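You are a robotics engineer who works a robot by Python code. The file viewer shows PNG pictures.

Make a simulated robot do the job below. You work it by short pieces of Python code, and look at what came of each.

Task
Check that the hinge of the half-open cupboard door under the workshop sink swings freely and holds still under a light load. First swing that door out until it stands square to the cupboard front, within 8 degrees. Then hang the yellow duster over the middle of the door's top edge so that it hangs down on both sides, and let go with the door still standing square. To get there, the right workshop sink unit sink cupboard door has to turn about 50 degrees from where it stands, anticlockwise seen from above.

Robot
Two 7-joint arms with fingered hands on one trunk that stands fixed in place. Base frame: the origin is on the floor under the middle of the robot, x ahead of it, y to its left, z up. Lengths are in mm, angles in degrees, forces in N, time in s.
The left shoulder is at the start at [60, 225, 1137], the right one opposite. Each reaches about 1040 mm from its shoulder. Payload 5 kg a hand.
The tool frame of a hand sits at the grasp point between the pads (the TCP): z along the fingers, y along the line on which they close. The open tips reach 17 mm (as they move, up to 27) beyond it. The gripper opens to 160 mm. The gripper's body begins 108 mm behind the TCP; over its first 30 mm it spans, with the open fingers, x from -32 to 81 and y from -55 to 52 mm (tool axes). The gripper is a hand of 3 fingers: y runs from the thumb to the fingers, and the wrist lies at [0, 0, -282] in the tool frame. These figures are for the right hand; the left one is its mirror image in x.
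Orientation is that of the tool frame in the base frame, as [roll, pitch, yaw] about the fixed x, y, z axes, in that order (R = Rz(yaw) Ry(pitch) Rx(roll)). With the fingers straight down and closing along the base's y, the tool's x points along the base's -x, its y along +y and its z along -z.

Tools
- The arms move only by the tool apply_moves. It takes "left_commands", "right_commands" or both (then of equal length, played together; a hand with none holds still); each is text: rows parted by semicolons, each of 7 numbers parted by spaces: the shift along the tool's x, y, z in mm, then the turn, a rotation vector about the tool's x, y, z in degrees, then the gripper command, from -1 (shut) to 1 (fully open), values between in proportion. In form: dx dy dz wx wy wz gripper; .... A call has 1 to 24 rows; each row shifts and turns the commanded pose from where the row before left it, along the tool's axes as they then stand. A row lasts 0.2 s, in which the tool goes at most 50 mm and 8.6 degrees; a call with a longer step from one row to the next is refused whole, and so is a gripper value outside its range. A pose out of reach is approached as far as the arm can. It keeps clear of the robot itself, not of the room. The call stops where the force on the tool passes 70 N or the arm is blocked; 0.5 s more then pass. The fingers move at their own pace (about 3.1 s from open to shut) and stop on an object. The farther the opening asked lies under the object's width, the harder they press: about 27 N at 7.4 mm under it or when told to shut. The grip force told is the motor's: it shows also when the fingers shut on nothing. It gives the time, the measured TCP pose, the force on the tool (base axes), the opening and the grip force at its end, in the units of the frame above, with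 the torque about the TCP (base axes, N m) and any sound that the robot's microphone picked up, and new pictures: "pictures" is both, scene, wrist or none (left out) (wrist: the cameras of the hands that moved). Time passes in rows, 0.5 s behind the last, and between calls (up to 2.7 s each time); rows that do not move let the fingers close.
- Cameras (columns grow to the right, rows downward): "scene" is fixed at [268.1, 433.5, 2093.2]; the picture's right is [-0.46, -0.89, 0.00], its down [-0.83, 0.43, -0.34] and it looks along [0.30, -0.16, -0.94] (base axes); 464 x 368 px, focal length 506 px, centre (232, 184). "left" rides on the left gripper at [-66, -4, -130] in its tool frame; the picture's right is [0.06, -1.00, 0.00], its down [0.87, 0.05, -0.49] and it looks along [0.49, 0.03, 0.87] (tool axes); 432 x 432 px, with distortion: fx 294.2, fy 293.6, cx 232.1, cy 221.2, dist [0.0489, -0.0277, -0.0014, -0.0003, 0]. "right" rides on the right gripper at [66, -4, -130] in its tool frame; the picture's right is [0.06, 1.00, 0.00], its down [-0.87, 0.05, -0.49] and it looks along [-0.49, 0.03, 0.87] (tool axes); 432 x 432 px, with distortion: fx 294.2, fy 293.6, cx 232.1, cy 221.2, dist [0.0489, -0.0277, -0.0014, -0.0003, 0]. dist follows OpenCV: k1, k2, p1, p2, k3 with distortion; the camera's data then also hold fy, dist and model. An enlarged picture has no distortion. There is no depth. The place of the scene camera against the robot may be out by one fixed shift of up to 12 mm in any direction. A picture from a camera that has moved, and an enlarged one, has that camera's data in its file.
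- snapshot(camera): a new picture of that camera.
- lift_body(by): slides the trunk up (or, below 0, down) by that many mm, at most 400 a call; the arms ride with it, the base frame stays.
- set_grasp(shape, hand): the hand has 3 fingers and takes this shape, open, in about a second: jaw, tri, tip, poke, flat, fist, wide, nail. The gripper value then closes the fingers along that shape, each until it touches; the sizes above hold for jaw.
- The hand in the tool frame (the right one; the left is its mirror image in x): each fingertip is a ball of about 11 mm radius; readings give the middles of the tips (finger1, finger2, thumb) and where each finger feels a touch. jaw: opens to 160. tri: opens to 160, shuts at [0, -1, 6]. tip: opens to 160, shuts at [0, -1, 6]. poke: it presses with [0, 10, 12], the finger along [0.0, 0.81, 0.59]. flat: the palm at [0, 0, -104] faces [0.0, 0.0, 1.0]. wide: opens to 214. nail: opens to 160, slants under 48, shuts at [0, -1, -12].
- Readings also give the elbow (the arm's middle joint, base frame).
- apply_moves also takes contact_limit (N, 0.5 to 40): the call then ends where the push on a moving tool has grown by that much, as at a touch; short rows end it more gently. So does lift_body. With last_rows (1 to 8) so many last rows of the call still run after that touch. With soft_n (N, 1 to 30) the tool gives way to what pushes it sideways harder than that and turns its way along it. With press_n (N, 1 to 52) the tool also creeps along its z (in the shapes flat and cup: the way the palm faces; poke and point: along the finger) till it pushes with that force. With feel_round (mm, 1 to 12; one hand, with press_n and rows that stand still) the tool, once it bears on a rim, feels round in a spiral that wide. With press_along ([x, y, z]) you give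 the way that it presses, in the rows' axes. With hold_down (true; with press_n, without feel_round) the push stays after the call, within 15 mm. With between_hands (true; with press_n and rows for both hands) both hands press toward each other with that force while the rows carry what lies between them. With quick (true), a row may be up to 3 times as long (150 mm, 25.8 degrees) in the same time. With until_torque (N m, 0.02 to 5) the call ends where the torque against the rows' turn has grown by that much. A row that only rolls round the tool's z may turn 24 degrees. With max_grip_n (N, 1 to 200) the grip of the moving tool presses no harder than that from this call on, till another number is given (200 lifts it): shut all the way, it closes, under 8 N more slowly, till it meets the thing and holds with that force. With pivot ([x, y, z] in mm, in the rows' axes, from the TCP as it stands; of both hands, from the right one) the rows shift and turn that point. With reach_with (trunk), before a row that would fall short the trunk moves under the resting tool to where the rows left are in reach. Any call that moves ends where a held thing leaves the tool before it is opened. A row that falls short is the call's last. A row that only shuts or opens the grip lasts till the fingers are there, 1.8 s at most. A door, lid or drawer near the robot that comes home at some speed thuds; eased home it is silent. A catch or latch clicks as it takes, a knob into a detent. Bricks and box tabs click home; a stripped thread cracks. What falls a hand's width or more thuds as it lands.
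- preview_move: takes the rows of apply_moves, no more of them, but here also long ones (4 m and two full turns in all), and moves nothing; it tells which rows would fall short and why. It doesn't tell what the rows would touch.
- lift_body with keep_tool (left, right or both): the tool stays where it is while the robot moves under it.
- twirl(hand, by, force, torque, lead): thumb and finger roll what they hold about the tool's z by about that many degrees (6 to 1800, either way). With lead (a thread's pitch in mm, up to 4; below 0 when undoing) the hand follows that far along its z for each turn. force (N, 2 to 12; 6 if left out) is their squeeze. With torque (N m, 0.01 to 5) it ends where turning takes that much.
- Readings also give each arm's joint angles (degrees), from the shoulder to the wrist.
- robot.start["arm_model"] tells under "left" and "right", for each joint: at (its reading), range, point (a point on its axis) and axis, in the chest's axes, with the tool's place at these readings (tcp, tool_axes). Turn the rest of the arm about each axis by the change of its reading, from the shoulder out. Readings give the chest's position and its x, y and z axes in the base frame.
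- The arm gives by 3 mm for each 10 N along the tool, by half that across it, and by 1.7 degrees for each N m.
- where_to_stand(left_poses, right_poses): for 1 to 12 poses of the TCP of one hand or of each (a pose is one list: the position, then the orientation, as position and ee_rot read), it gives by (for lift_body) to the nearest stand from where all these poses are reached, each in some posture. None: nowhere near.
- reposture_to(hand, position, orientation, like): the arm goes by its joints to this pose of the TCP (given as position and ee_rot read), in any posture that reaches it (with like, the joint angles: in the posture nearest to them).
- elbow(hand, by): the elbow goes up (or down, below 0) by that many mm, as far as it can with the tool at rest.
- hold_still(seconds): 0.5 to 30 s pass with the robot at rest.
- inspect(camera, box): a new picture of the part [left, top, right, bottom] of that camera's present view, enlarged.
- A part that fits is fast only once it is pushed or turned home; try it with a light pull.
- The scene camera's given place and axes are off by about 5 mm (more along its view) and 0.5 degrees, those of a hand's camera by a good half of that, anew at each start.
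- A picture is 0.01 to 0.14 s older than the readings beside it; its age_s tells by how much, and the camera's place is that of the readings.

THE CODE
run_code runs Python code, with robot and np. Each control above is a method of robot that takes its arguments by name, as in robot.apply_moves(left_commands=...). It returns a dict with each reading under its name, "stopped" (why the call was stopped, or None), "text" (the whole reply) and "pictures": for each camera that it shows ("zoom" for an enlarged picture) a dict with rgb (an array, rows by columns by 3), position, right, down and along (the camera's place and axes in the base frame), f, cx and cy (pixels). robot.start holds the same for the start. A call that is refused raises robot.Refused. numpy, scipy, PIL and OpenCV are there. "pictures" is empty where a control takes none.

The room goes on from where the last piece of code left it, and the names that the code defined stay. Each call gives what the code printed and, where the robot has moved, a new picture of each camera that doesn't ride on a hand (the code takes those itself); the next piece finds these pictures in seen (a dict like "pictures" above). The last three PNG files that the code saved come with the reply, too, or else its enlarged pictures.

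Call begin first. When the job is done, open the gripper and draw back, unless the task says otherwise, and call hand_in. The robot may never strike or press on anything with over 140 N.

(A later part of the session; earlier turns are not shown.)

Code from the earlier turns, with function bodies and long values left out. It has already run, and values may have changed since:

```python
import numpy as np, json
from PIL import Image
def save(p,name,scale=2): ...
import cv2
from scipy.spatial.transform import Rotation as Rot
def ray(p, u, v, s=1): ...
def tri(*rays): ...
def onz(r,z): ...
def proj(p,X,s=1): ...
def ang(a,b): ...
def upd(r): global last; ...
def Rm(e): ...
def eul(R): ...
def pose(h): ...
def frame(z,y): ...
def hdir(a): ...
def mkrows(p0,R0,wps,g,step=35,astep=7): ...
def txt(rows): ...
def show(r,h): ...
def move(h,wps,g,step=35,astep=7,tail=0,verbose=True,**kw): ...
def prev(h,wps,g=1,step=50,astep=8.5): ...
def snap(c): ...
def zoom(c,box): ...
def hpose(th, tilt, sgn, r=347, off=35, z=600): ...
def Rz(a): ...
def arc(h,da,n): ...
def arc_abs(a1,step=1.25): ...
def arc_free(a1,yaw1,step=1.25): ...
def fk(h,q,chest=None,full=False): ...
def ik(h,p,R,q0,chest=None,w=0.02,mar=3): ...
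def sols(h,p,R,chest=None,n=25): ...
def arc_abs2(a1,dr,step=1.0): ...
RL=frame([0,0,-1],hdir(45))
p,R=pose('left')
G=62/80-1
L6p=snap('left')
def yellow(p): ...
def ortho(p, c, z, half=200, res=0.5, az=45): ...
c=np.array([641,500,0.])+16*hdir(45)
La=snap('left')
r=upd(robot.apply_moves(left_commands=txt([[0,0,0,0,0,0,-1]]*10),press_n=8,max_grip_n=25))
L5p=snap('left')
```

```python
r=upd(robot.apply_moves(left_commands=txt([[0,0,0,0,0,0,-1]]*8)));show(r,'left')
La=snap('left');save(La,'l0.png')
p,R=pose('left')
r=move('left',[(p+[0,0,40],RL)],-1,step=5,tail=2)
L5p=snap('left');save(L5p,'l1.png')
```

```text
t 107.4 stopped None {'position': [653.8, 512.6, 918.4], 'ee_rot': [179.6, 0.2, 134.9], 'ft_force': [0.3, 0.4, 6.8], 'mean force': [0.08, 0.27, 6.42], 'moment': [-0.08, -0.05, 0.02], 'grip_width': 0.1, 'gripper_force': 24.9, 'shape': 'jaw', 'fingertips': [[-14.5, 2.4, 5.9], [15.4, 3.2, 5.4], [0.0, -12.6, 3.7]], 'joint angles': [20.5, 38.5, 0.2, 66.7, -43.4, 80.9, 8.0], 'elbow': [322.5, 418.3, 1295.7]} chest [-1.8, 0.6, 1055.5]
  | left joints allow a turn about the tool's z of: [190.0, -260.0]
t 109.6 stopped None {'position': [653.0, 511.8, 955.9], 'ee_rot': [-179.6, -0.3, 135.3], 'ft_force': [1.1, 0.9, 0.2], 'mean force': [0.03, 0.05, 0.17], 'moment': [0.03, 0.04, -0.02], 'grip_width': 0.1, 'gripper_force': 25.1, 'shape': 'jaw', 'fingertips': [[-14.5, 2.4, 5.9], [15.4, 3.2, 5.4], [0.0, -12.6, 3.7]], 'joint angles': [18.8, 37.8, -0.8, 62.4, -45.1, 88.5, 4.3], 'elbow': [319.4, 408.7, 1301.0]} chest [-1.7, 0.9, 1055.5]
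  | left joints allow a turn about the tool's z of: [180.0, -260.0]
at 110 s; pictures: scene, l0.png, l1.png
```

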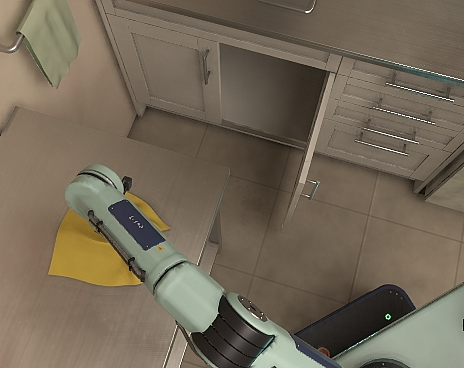

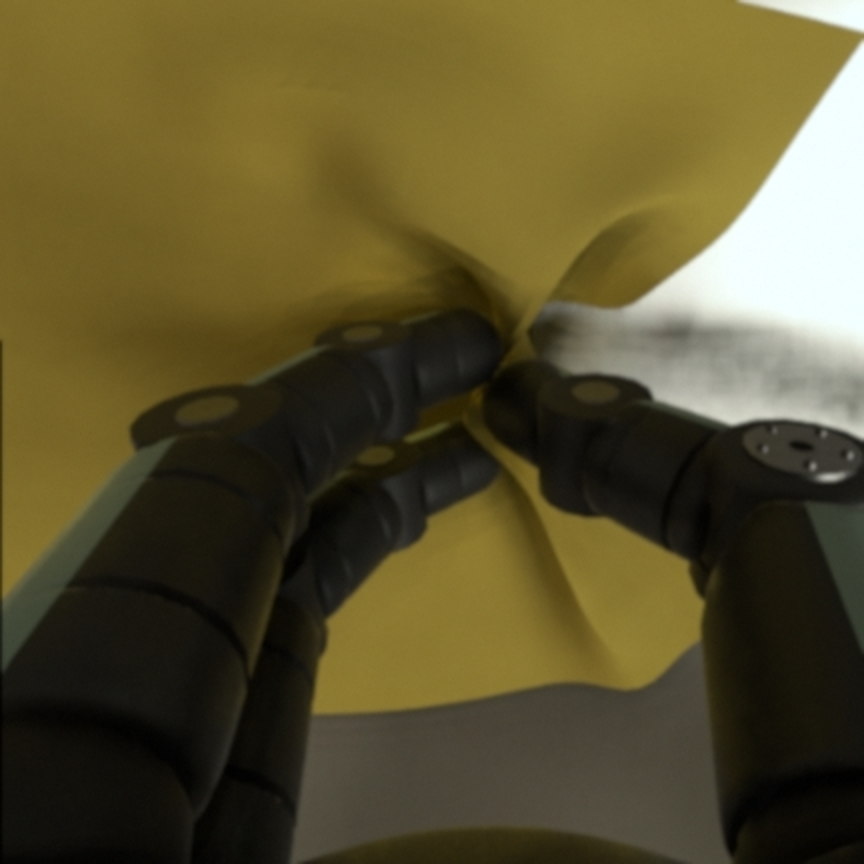

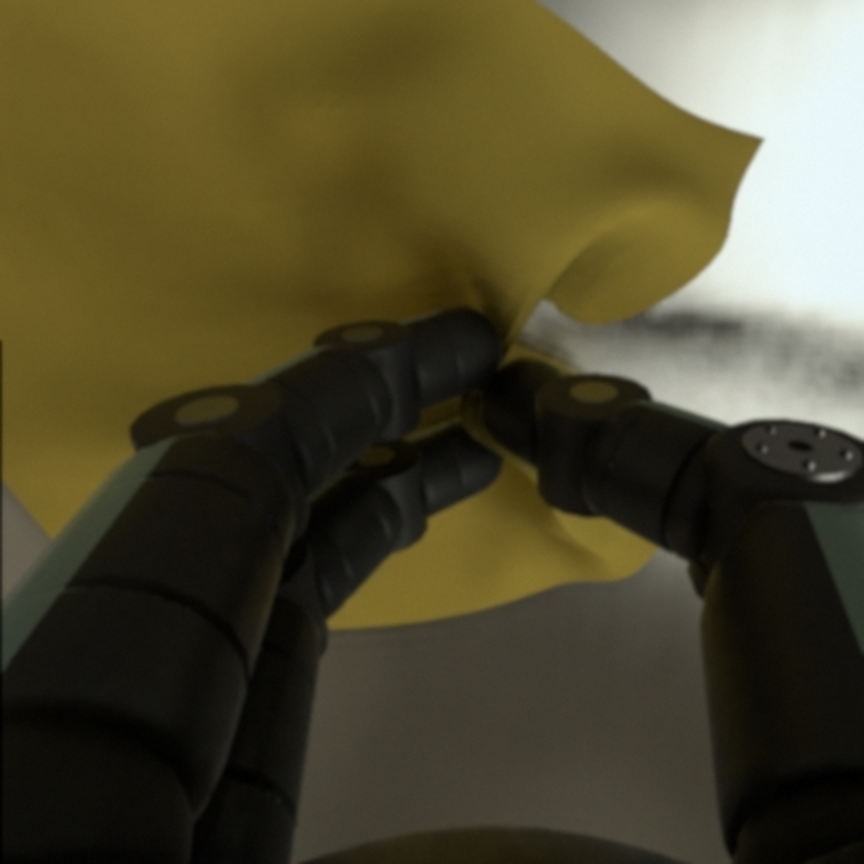

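```python
def lean(az,t,yaz=45):
    # wrist leans toward azimuth az by t degrees; y as near to hdir(yaz) as a plain tilt leaves it
    R0=frame([0,0,-1],hdir(yaz))
    return Rot.from_rotvec(hdir(az+90)*np.radians(t)).as_matrix()@R0
print(lean(180,30)[:,2])
w=[([650,505,1080],lean(190,8)),([640,470,1200],lean(190,22))]
prev('left',w,-1,step=15)
r=move('left',w,-1,step=12,tail=3)
L5p=snap('left');save(L5p,'l1.png')
Rp=snap('right');save(Rp,'r.png')
```

```text
[ 0.5 -0.  -0.9]
18 every row is in reach
left fingertips at the last pose, as now bent (base frame): [[654.0, 462.0, 1198.0], [634.0, 484.0, 1192.0], [634.0, 462.0, 1192.0]]
t 119.3 stopped None {'position': [640.2, 471.5, 1198.9], 'ee_rot': [161.9, 12.4, 133.0], 'ft_force': [0.1, 0.3, -0.9], 'mean force': [0.27, 0.08, 0.07], 'moment': [-0.01, 0.05, 0.01], 'grip_width': 0.1, 'gripper_force': 25.1, 'shape': 'jaw', 'fingertips': [[-15.2, 3.7, 6.0], [15.4, 3.2, 5.4], [0.0, -12.6, 3.7]], 'joint angles': [9.9, 14.2, 1.3, 69.1, -44.5, 84.9, 9.9], 'elbow': [195.3, 375.3, 1402.7]} chest [-1.5, 0.9, 1055.5]
  | left joints allow a turn about the tool's z of: [180.0, -160.0]
at 120 s; pictures: scene, l1.png, r.png
```

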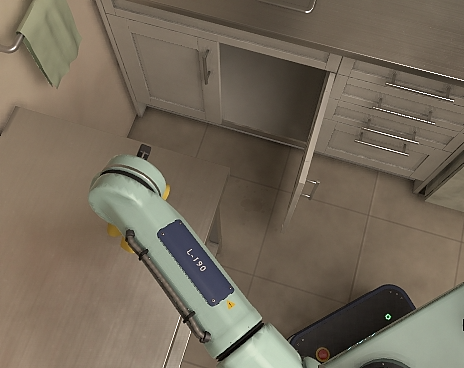

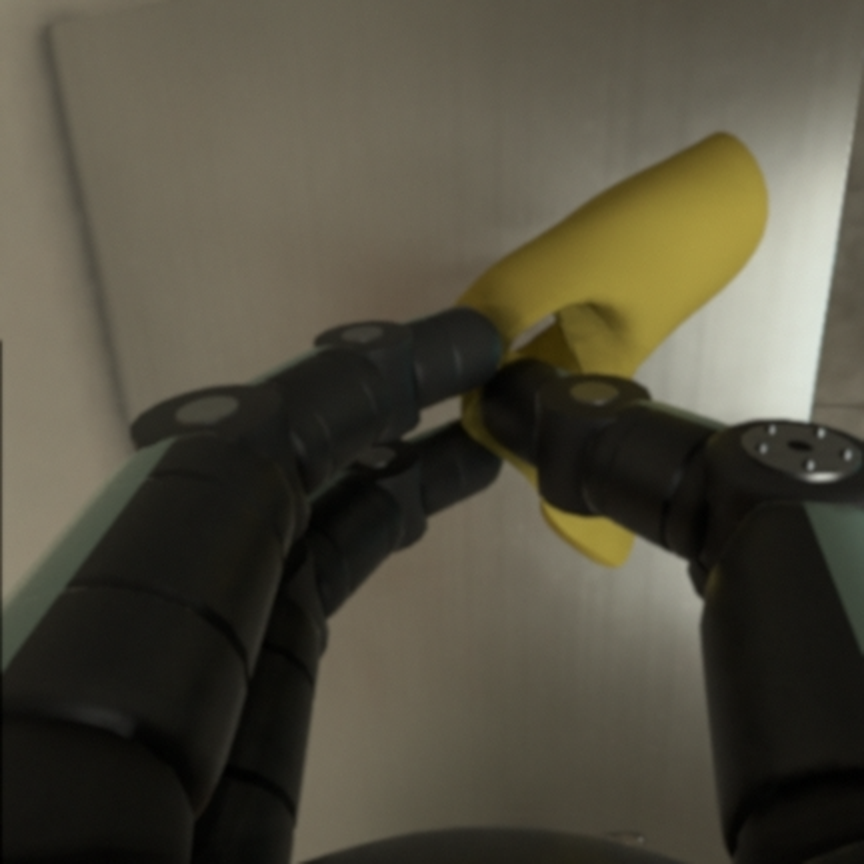

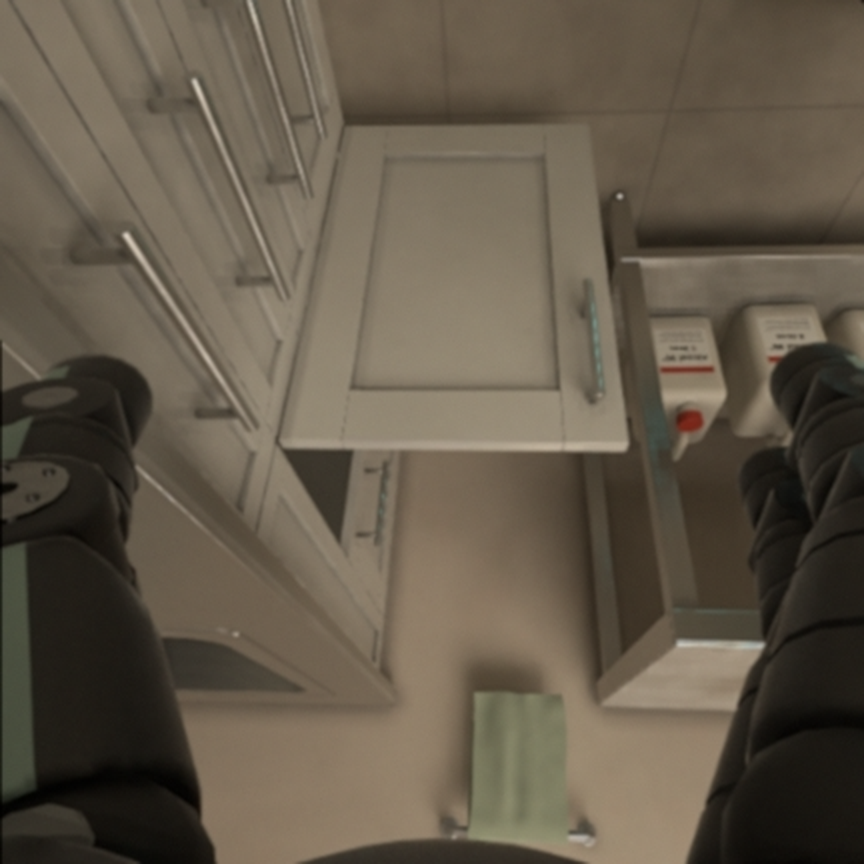

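```python
M=np.array([765,-111,733.5]);n=hdir(45);u=hdir(135)
RD=lean(170,32)
w=[([740,130,1190],lean(175,30)),(M+90*n+[0,0,280],RD)]
prev('left',w+[(M+60*n+[0,0,90],RD),(M+[0,0,70],RD),(M-70*n+[0,0,-20],lean(185,35))],-1,step=50)
r=move('left',w,-1,step=20,tail=5)
L5p=snap('left');save(L5p,'l1.png')
Rp=snap('right');save(Rp,'r.png')
Z=zoom('scene',[220,50,400,230]);save(Z,'z.png',2)
```

```text
23 every row is in reach
left fingertips at the last pose, as now bent (base frame): [[731.0, -170.0, 716.0], [713.0, -149.0, 706.0], [712.0, -170.0, 705.0]]
t 128.6 stopped None {'position': [831.3, -47.8, 1015.2], 'ee_rot': [159.9, 26.0, 130.6], 'ft_force': [0.4, 0.6, 0.5], 'mean force': [0.04, -0.11, -0.2], 'moment': [0.01, 0.01, 0.04], 'grip_width': 0.1, 'gripper_force': 24.6, 'shape': 'jaw', 'fingertips': [[-15.2, 3.7, 6.0], [15.4, 3.2, 5.4], [0.0, -12.6, 3.7]], 'joint angles': [-21.9, 54.7, 8.5, 58.2, -58.0, 58.2, 72.2], 'elbow': [383.4, 164.1, 1290.2]} chest [-1.5, 0.7, 1055.4]
  | left joints allow a turn about the tool's z of: [240.0, -160.0]
at 131 s; pictures: scene, l1.png, r.png, z.png
```

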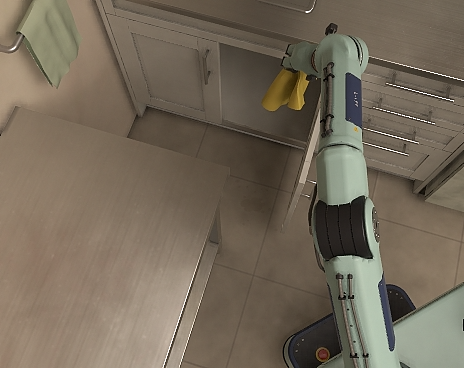

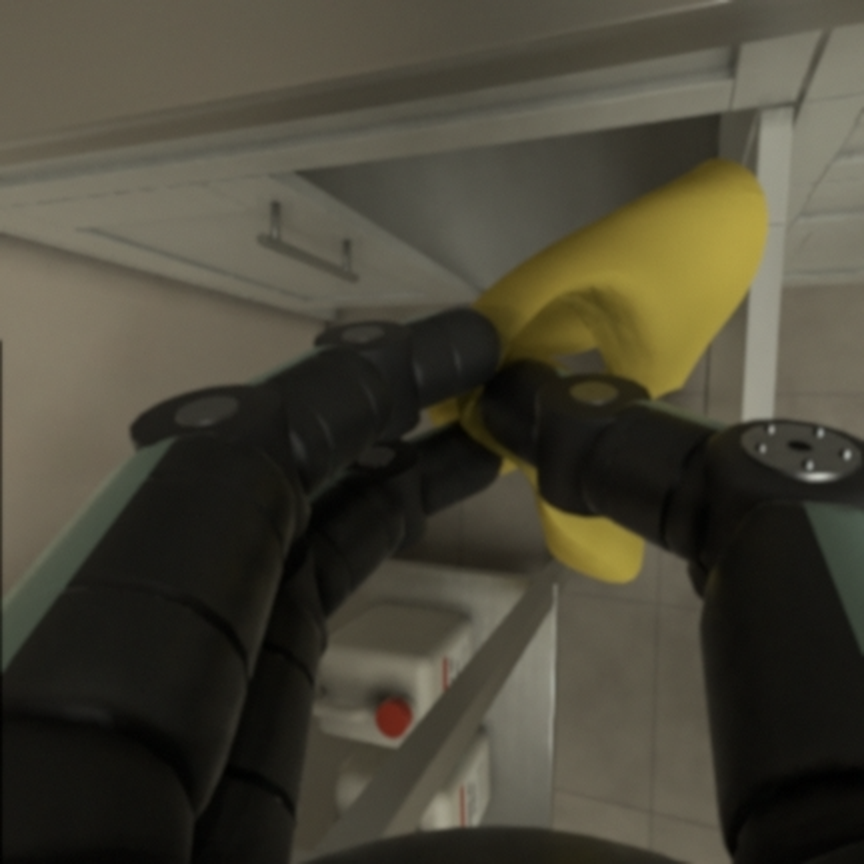

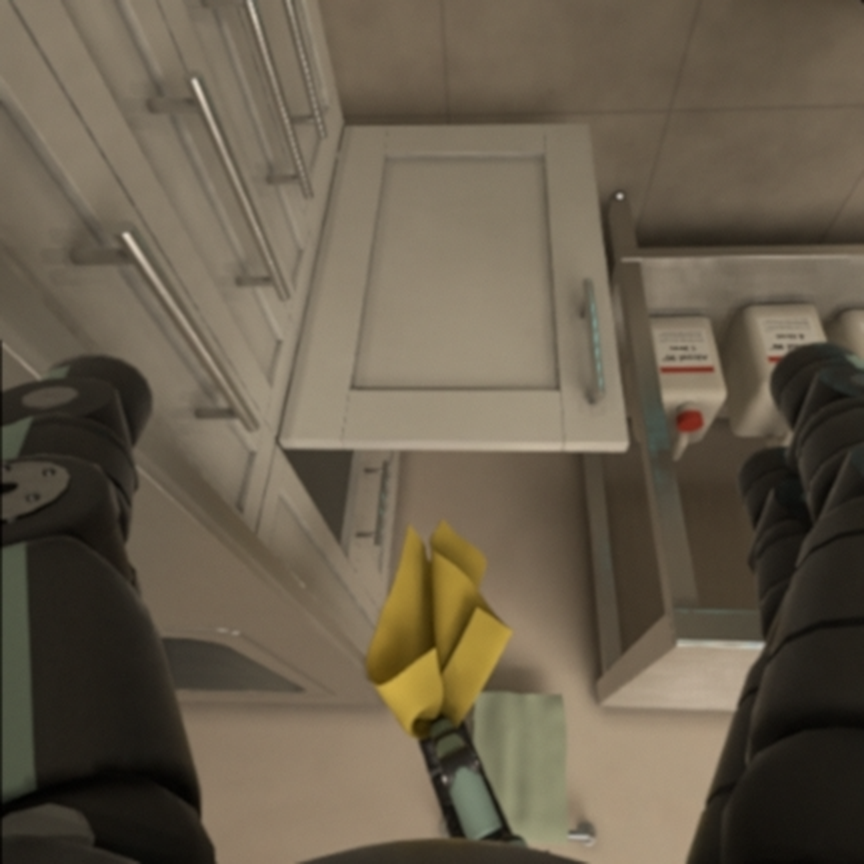

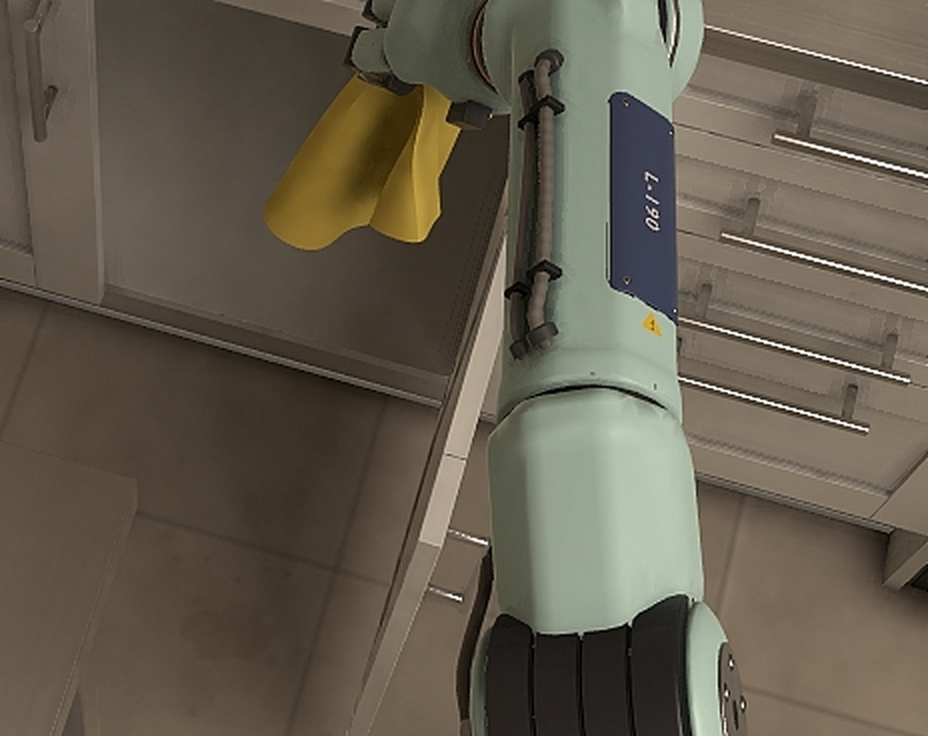

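```python
def onplane(r,p0,nn):
    o,d=r;return o+d*((np.array(p0)-o)@nn)/(d@nn)
def loc(X): X=np.array(X)-M;return np.array([X@u,X@n,X[2]])
pL=pose('left')[0];print('tcp',loc(pL))
for nm,uv in [('tip1',(411,525)),('tip2',(444,519)),('c',(486,562)),('right corner',(513,632)),('left',(367,672)),('corner',(436,648)),('pinch',(428,730))]:
    print(nm,loc(onplane(ray(Rp,*uv,2),pL,n)),loc(onplane(ray(Rp,*uv,2),pL-30*n,n)))
Zr=zoom('right',[150,240,290,380]);save(Zr,'z.png',2)
```

```text
tcp [ -2.2  91.6 281.7]
tip1 [-52.4  91.6  54.4] [-48.2  61.6  66.8]
tip2 [-13.3  91.6  46.2] [-10.9  61.6  58.9]
c [37.5 91.6 98.7] [ 37.6  61.6 109. ]
right corner [ 67.3  91.6 176.3] [ 66.   61.6 183. ]
left [-86.1  91.6 220. ] [-80.4  61.6 224.8]
corner [-15.   91.6 194.6] [-12.5  61.6 200.5]
pinch [-18.8  91.6 272.9] [-16.2  61.6 275.2]
at 134 s; pictures: z.png
```

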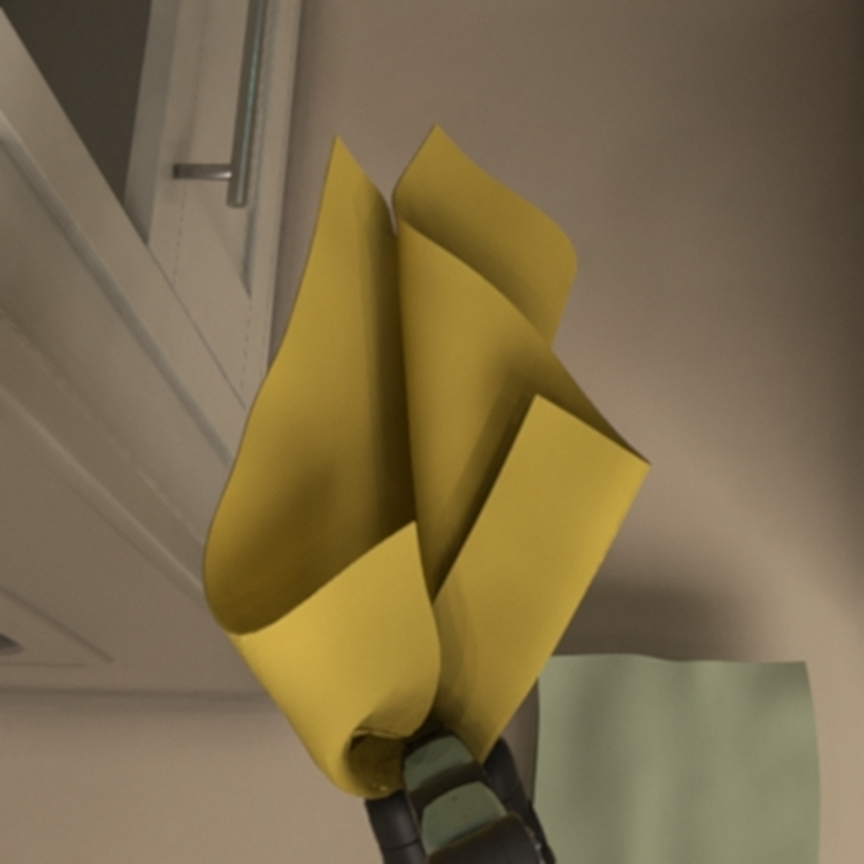

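```python
def D(a,b,c): return M+a*u+b*n+np.array([0,0,c])
def look(tag=''):
    global Lp,Zr,Z
    Lp=snap('left');save(Lp,'l.png')
    Zr=zoom('right',[130,140,330,340]);save(Zr,'zr.png',2)
    Z=zoom('scene',[240,60,380,200]);save(Z,'zs.png',2)
    print('tcp',loc(pose('left')[0]))
r=move('left',[(D(12,90,140),RD),(D(12,35,140),RD)],-1,step=10,tail=3)
look()
```

```text
t 139.7 stopped None {'position': [779.4, -79.3, 874.5], 'ee_rot': [160.4, 25.7, 130.2], 'ft_force': [-0.5, 0.2, -0.4], 'mean force': [-0.06, -0.14, -0.07], 'moment': [0.02, 0.0, -0.01], 'grip_width': 0.1, 'gripper_force': 24.7, 'shape': 'jaw', 'fingertips': [[-15.2, 3.7, 6.0], [15.4, 3.2, 5.4], [0.0, -12.6, 3.7]], 'joint angles': [-25.2, 57.6, 1.3, 77.5, -63.2, 36.9, 98.9], 'elbow': [384.4, 144.9, 1279.4]} chest [-1.5, 0.7, 1055.3]
  | left joints allow a turn about the tool's z of: [270.0, -160.0]
tcp [ 12.2  32.6 141. ]
at 142 s; pictures: scene, l.png, zr.png, zs.png
```

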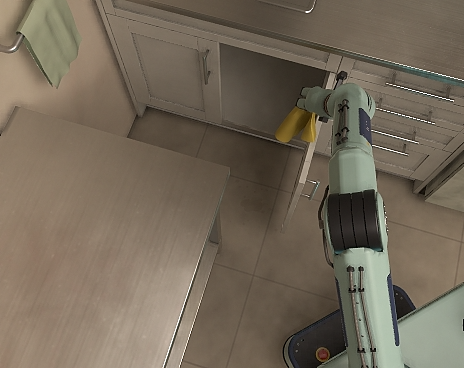

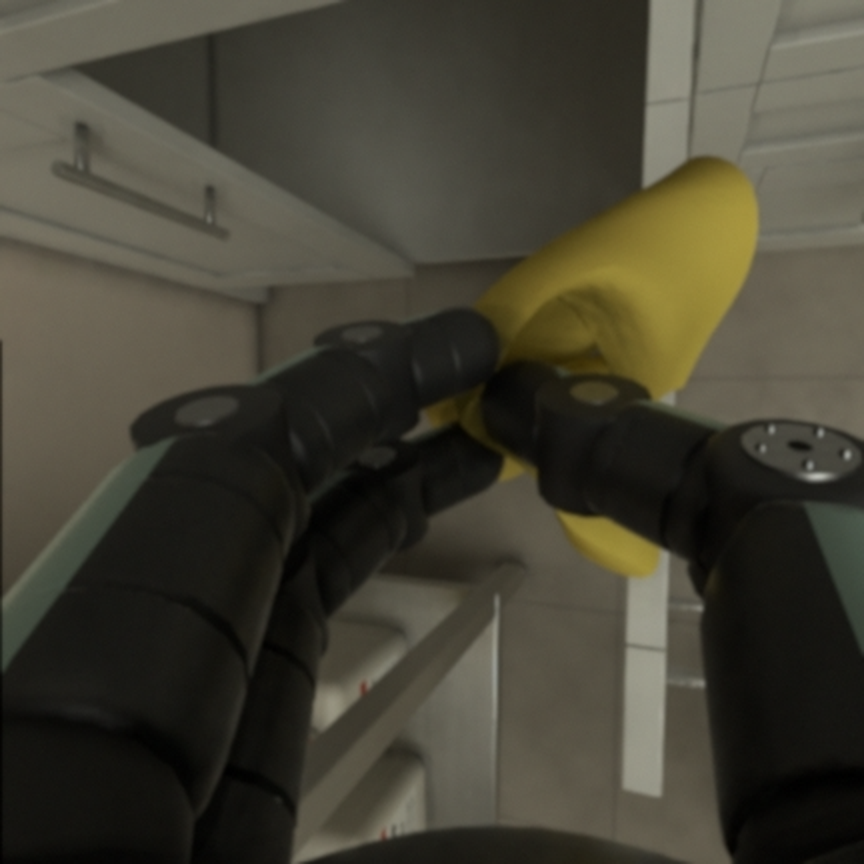

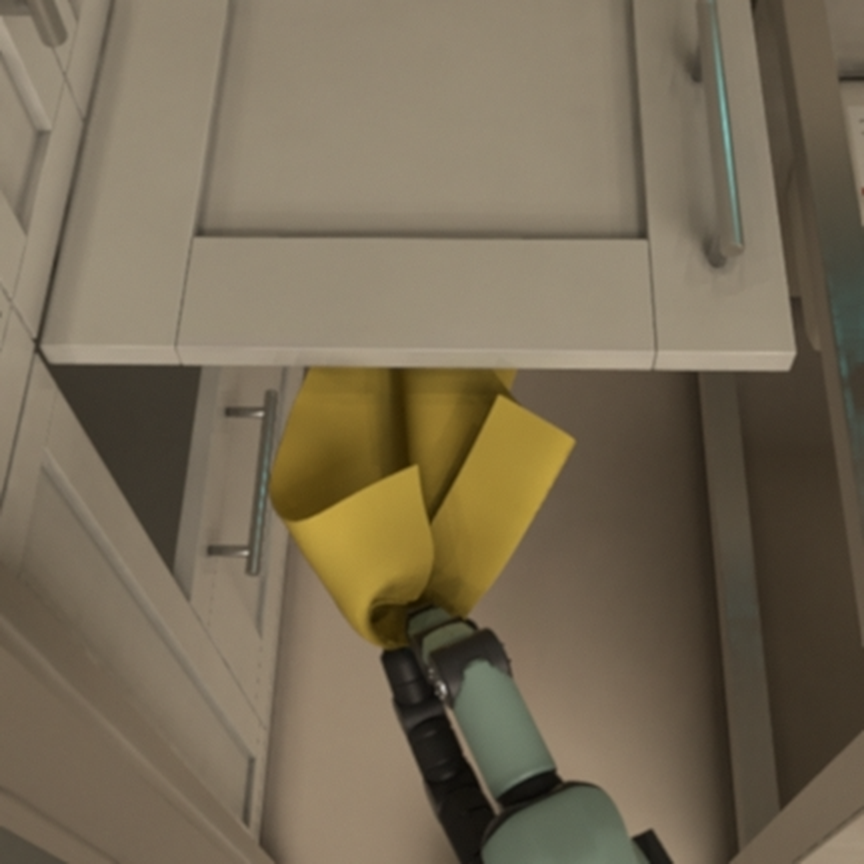

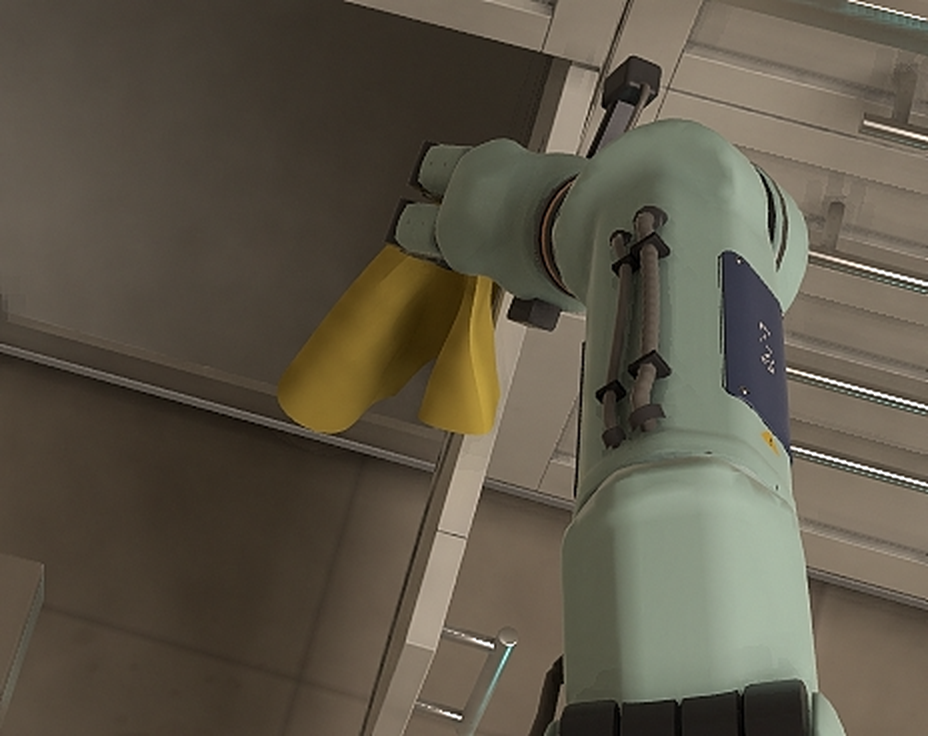

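```python
RD2=lean(180,35)
r=move('left',[(D(12,-25,132),RD),(D(12,-50,80),RD2)],-1,step=7,astep=2,tail=3,contact_limit=4)
look()
```

```text
t 150.7 stopped None {'position': [721.3, -136.7, 812.2], 'ee_rot': [153.9, 23.9, 129.2], 'ft_force': [0.1, 1.1, -0.2], 'mean force': [0.22, 0.06, -0.04], 'moment': [0.0, -0.01, 0.05], 'grip_width': 0.1, 'gripper_force': 25.4, 'shape': 'jaw', 'fingertips': [[-15.2, 3.7, 6.0], [15.4, 3.2, 5.4], [0.0, -12.6, 3.7]], 'joint angles': [-40.4, 64.4, -10.3, 83.3, -72.5, 32.9, 124.4], 'elbow': [353.2, 44.8, 1269.5]} chest [-0.4, -0.1, 1055.8]
  | left joints allow a turn about the tool's z of: [300.0, -150.0]
tcp [ 12.7 -49.1  78.7]
at 153 s; pictures: scene, l.png, zr.png, zs.png
```

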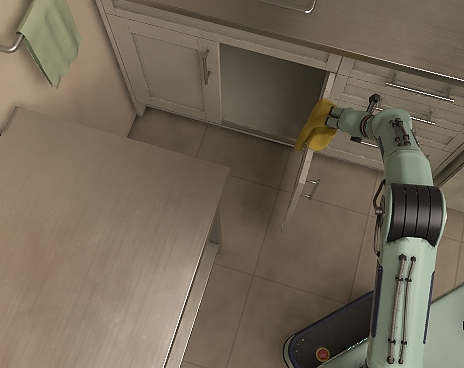

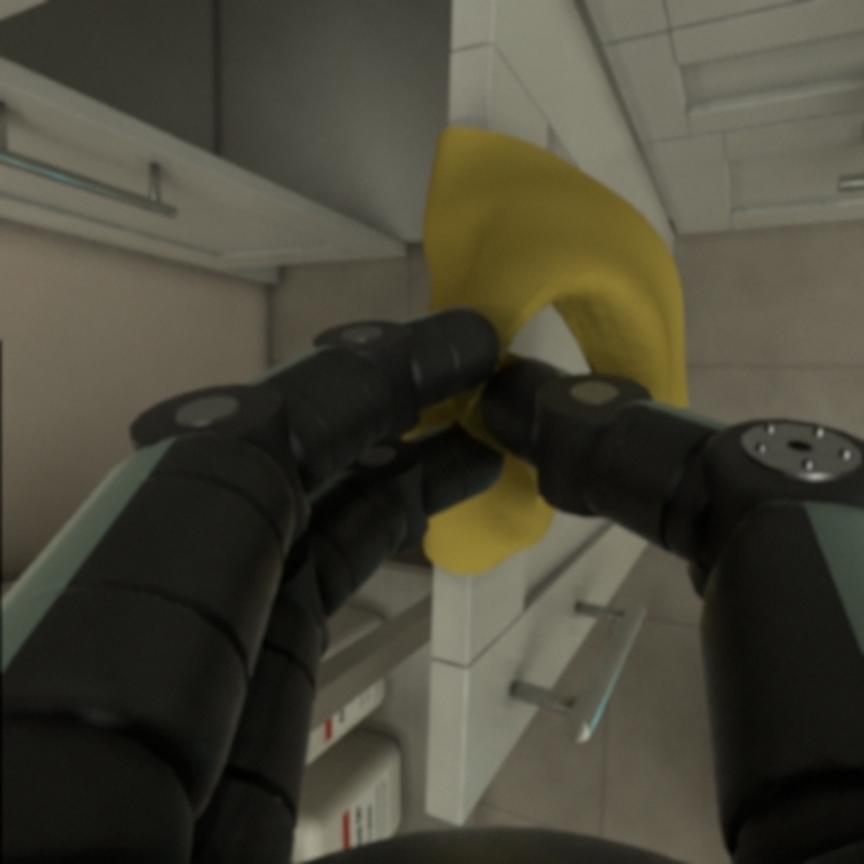

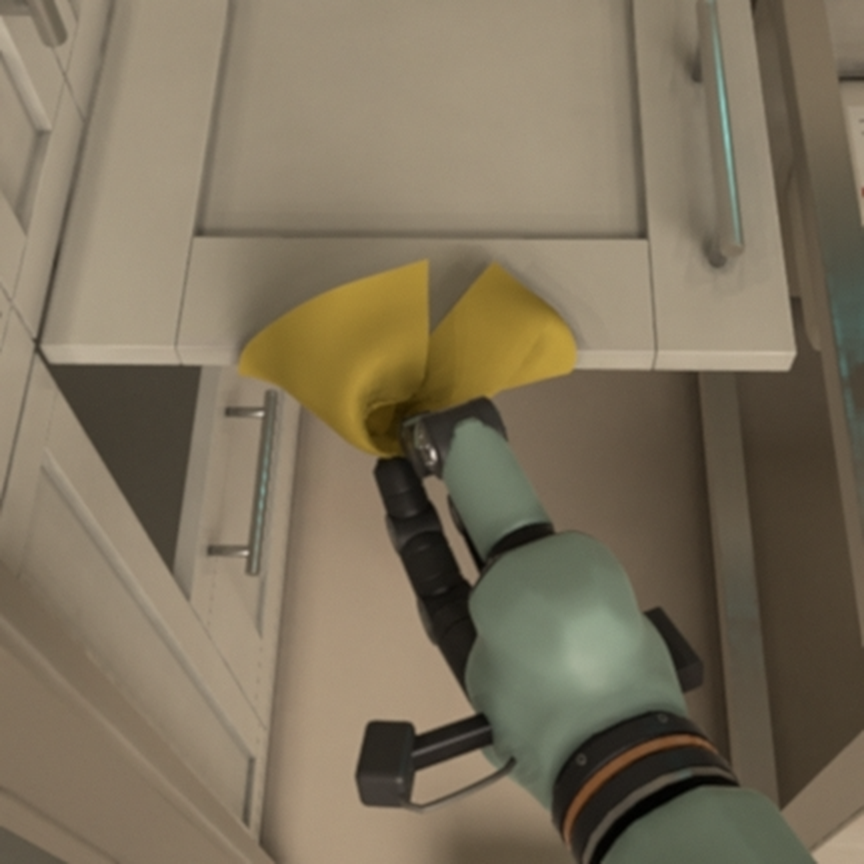

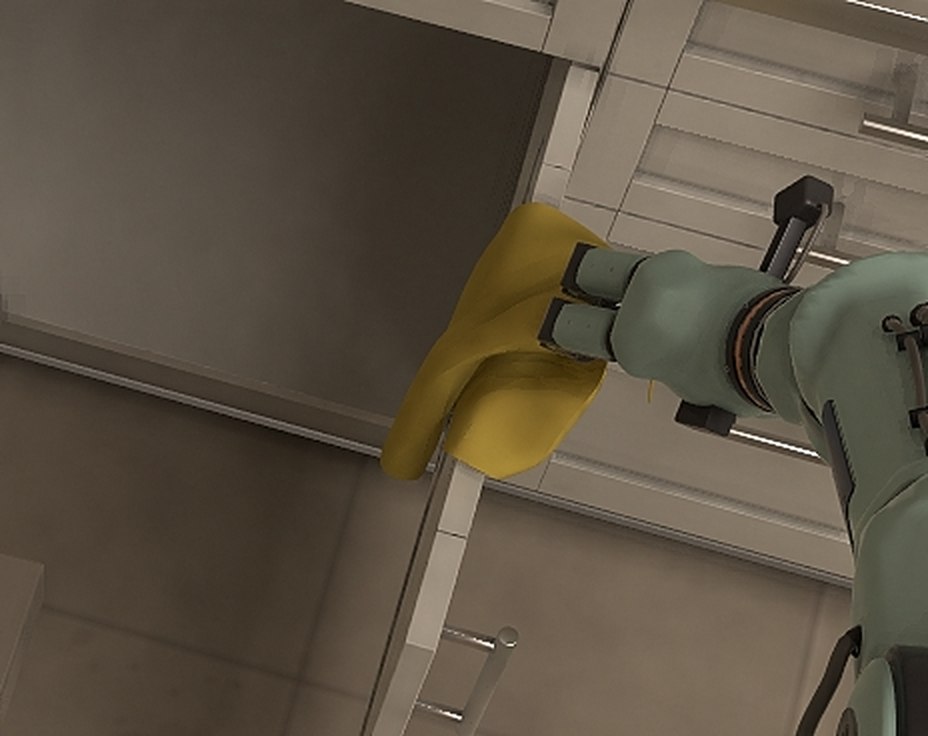

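```python
RD3=lean(190,42)
w=[(D(12,-66,45),lean(185,38)),(D(12,-74,5),RD3)]
prev('left',w,-1,step=15)
r=move('left',w,-1,step=6,astep=2,tail=3,contact_limit=4)
look()
```

```text
6 every row is in reach
left fingertips at the last pose, as now bent (base frame): [[718.0, -163.0, 742.0], [700.0, -141.0, 731.0], [700.0, -163.0, 729.0]]
t 160.5 stopped None {'position': [702.9, -156.1, 739.1], 'ee_rot': [143.4, 22.7, 127.7], 'ft_force': [-1.1, 0.3, -0.1], 'mean force': [0.03, 0.35, -0.15], 'moment': [-0.01, -0.02, 0.05], 'grip_width': 0.1, 'gripper_force': 24.6, 'shape': 'jaw', 'fingertips': [[-15.2, 3.7, 6.0], [15.4, 3.2, 5.4], [0.0, -12.6, 3.7]], 'joint angles': [-51.2, 77.8, -20.8, 80.7, -79.8, 33.7, 143.3], 'elbow': [320.3, -43.5, 1206.8]} chest [-0.4, -0.2, 1055.8]
  | left joints allow a turn about the tool's z of: [310.0, -30.0]
tcp [ 12.  -75.8   5.6]
at 161 s; pictures: scene, l.png, zr.png, zs.png
```

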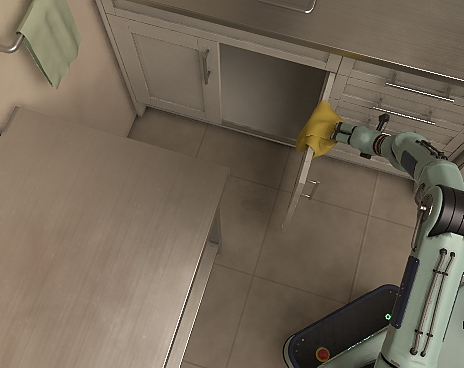

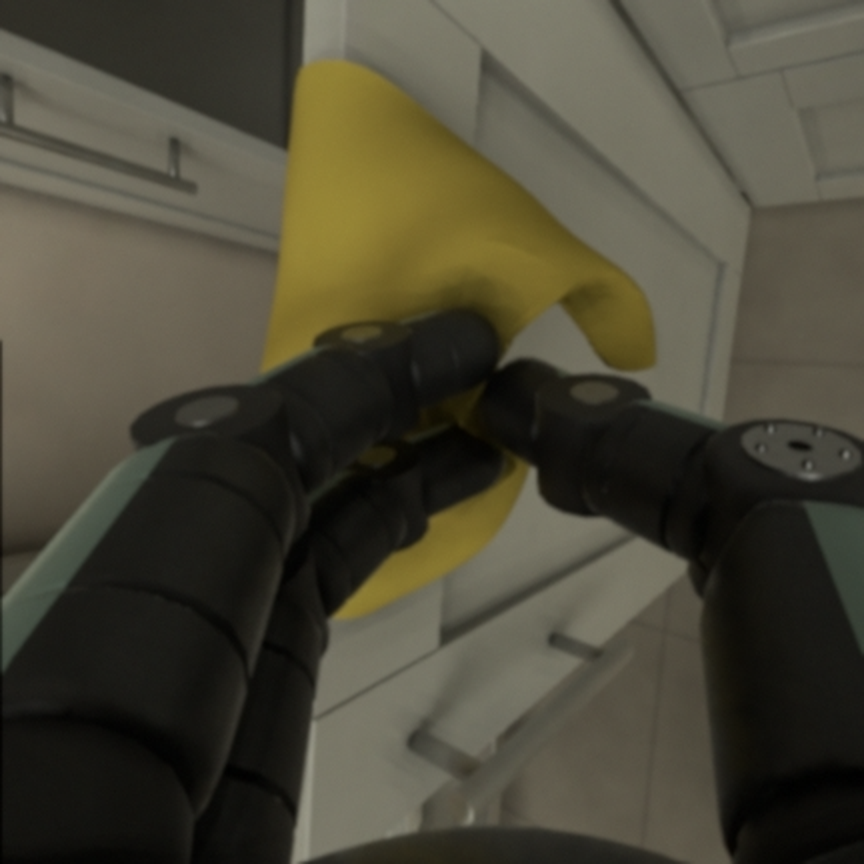

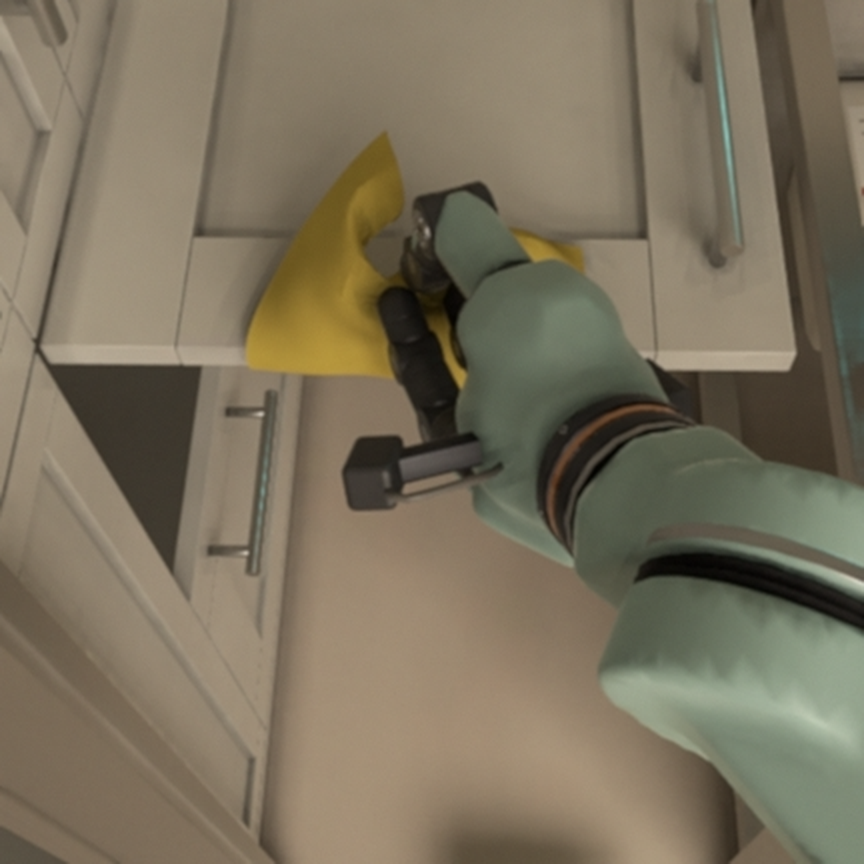

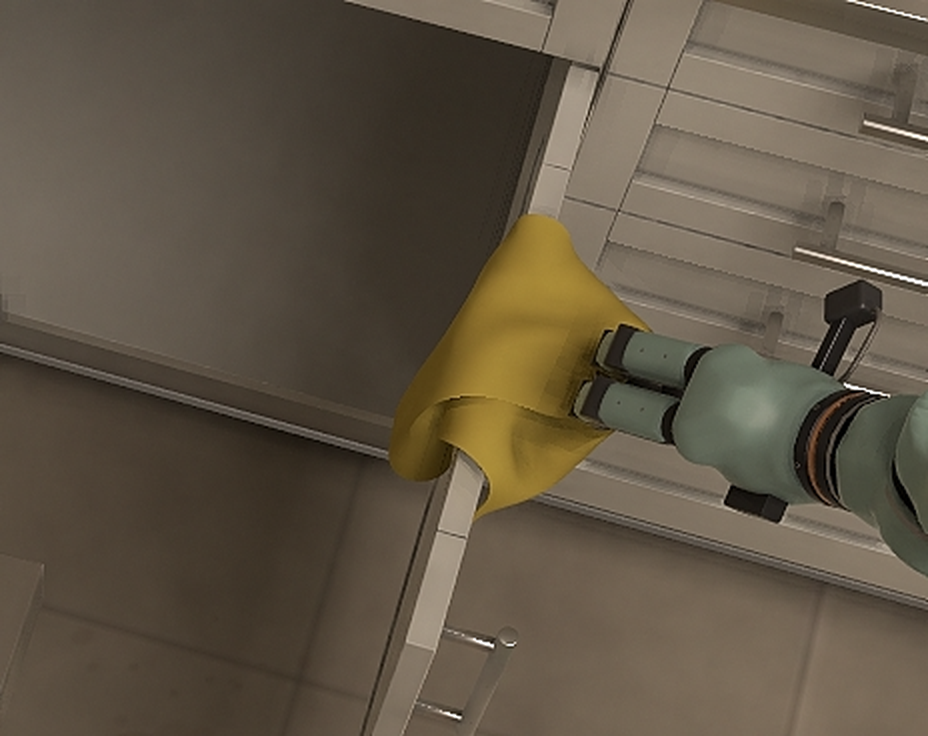

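```python
w=[(D(12,-74,-20),RD3),(D(12,-66,-42),RD3)]
prev('left',w,-1,step=15)
r=move('left',w,-1,step=5,astep=2,tail=3,contact_limit=3)
look()
```

```text
4 every row is in reach
left fingertips at the last pose, as now bent (base frame): [[725.0, -157.0, 694.0], [707.0, -135.0, 684.0], [707.0, -157.0, 681.0]]
t 163.5 stopped None {'position': [709.4, -146.7, 691.1], 'ee_rot': [143.4, 22.7, 127.7], 'ft_force': [-0.3, -0.1, 0.1], 'mean force': [-0.3, 0.28, 0.23], 'moment': [0.03, -0.04, -0.03], 'grip_width': 0.1, 'gripper_force': 24.7, 'shape': 'jaw', 'fingertips': [[-15.2, 3.7, 6.0], [15.4, 3.2, 5.4], [0.0, -12.6, 3.7]], 'joint angles': [-49.3, 82.9, -21.3, 78.1, -83.6, 31.8, 149.0], 'elbow': [337.0, -47.6, 1170.3]} chest [0.4, 0.1, 1054.9]
  | left joints allow a turn about the tool's z of: [320.0, -130.0]
tcp [ 14.1 -64.6 -42.4]
at 164 s; pictures: scene, l.png, zr.png, zs.png
```

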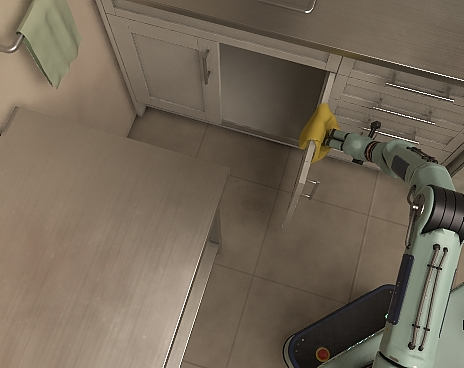

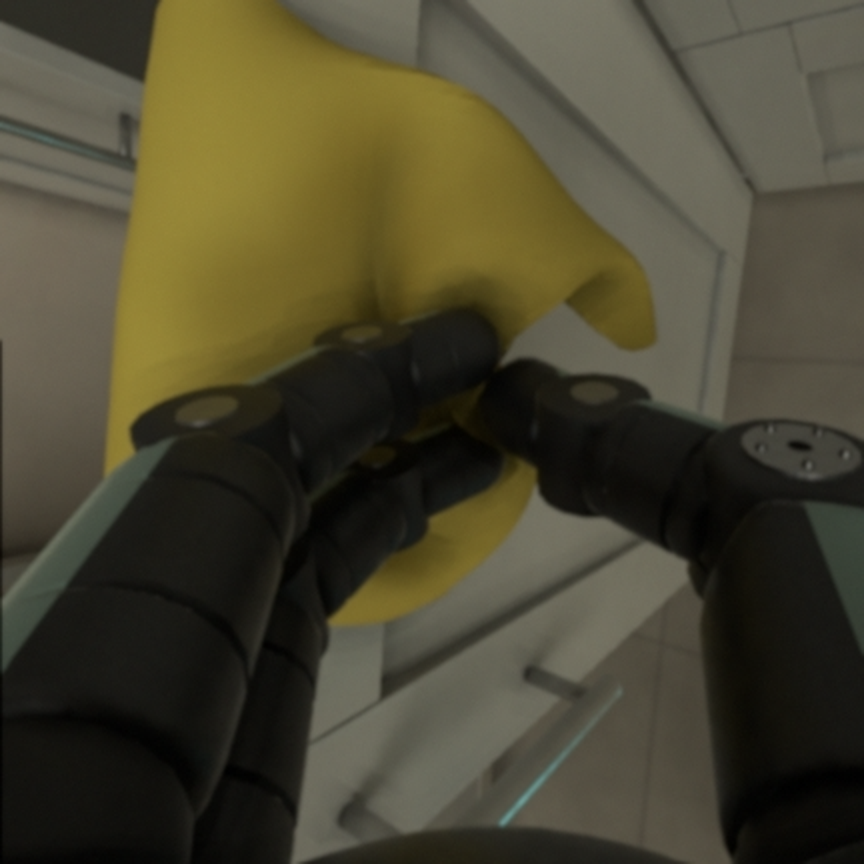

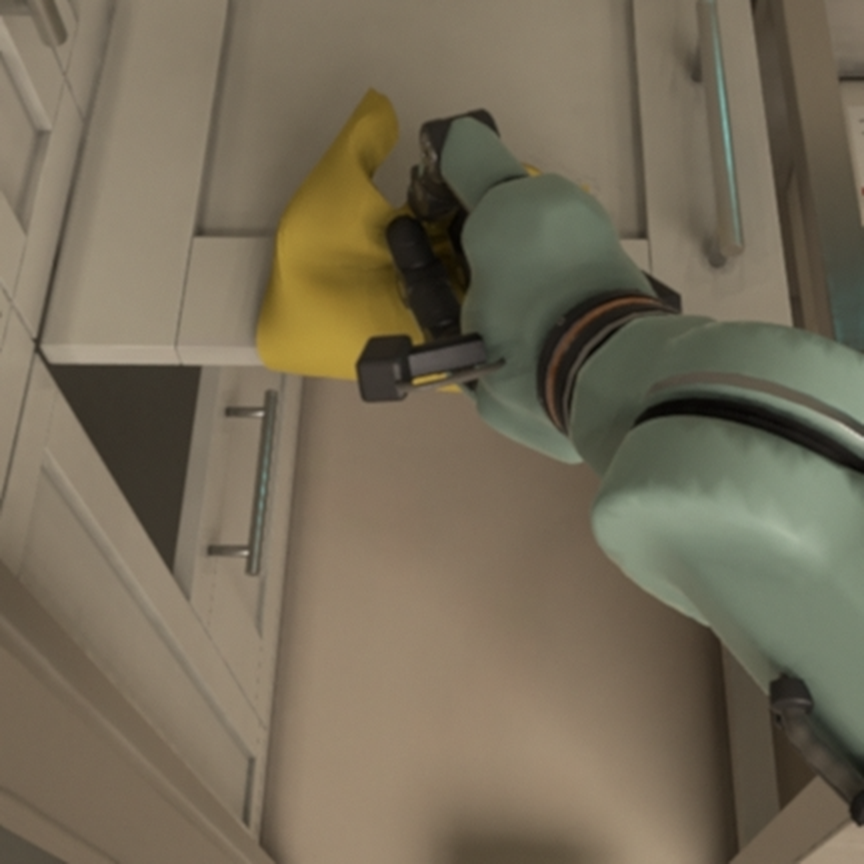

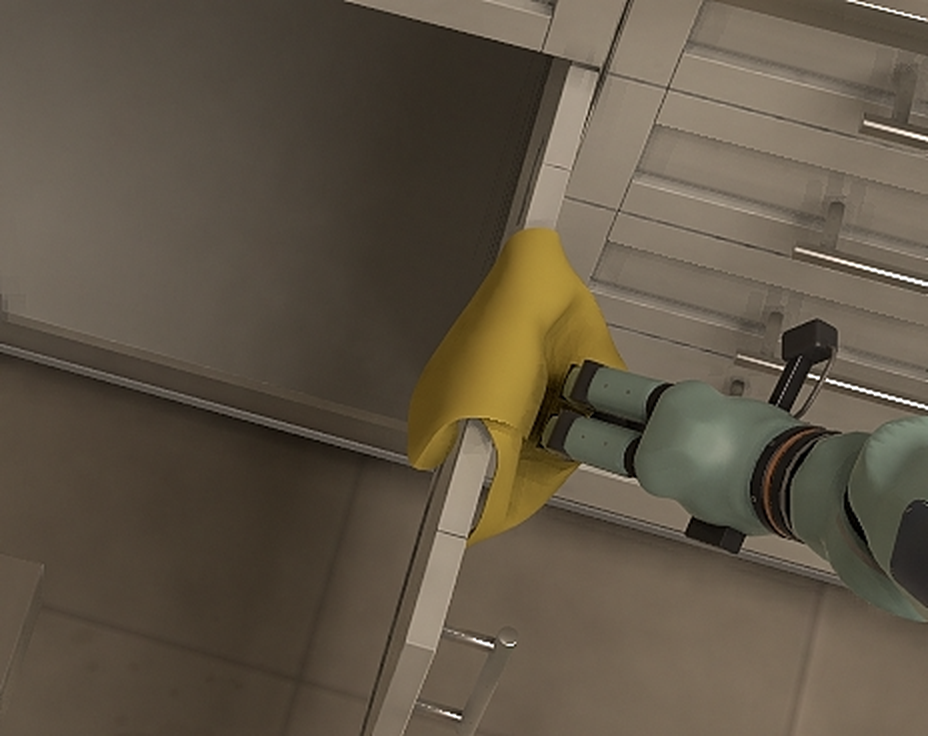

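```python
for nm,uv,nn in [('near corner',(375,90),-15),('near corner',(375,90),-35),('edge mid',(283,225),-15),('cross',(258,348),-10),('pinch',(410,212),-60)]:
    print(nm,loc(onplane(ray(Zr,*uv,2),M+nn*n,n)))
off=np.array([12,-4,0])
for nm,uv in [('door free',(418,648)),('stile',(450,533)),('cross free',(475,422)),('cross hinge',(540,230)),('stile2',(555,166)),('hinge',(583,67))]:
    print(nm,loc(onz(ray(Z,*uv,2),735)+off))
for z in (-40,-80,-120): print('inner low',loc(onz(ray(Z,425,470,2),733+z)+off))
```

```text
near corner [ -28.7  -15.  -169.1]
near corner [ -26.3  -35.  -151.1]
edge mid [-72.7 -15.  -74.6]
cross [-79.5 -10.   -1.5]
pinch [ -1.8 -60.  -50.1]
door free [193.6  -0.5   1.5]
stile [122.8  -0.    1.5]
cross free [53.4  3.6  1.5]
cross hinge [-75.9  -1.8   1.5]
stile2 [-119.4    0.     1.5]
hinge [-189.2    0.2    1.5]
inner low [ 70.6  22.4 -40.5]
inner low [ 51.9  21.9 -80.5]
inner low [  33.2   21.4 -120.5]
at 164 s; pictures: none, as the robot has not moved
```

```python
w=[(D(14,-62,0),RD3),(D(14,-45,50),RD2),(D(14,-10,95),RD),(D(14,15,110),RD)]
r=move('left',w,-1,step=9,astep=2.5,tail=3)
look()
```

```text
t 169.6 stopped None {'position': [767.8, -92.2, 843.8], 'ee_rot': [160.4, 25.4, 130.1], 'ft_force': [-0.6, -0.3, -1.3], 'mean force': [0.11, 0.18, -0.26], 'moment': [-0.02, 0.0, 0.01], 'grip_width': 0.1, 'gripper_force': 24.7, 'shape': 'jaw', 'fingertips': [[-15.2, 3.7, 6.0], [15.4, 1.7, 4.5], [0.0, -12.6, 3.7]], 'joint angles': [-26.9, 59.9, -0.5, 79.0, -65.0, 33.7, 104.6], 'elbow': [387.2, 129.4, 1270.8]} chest [0.4, 0.1, 1054.9]
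  | left joints allow a turn about the tool's z of: [280.0, -160.0]
tcp [ 11.3  15.3 110.3]
at 170 s; pictures: scene, l.png, zr.png, zs.png
```

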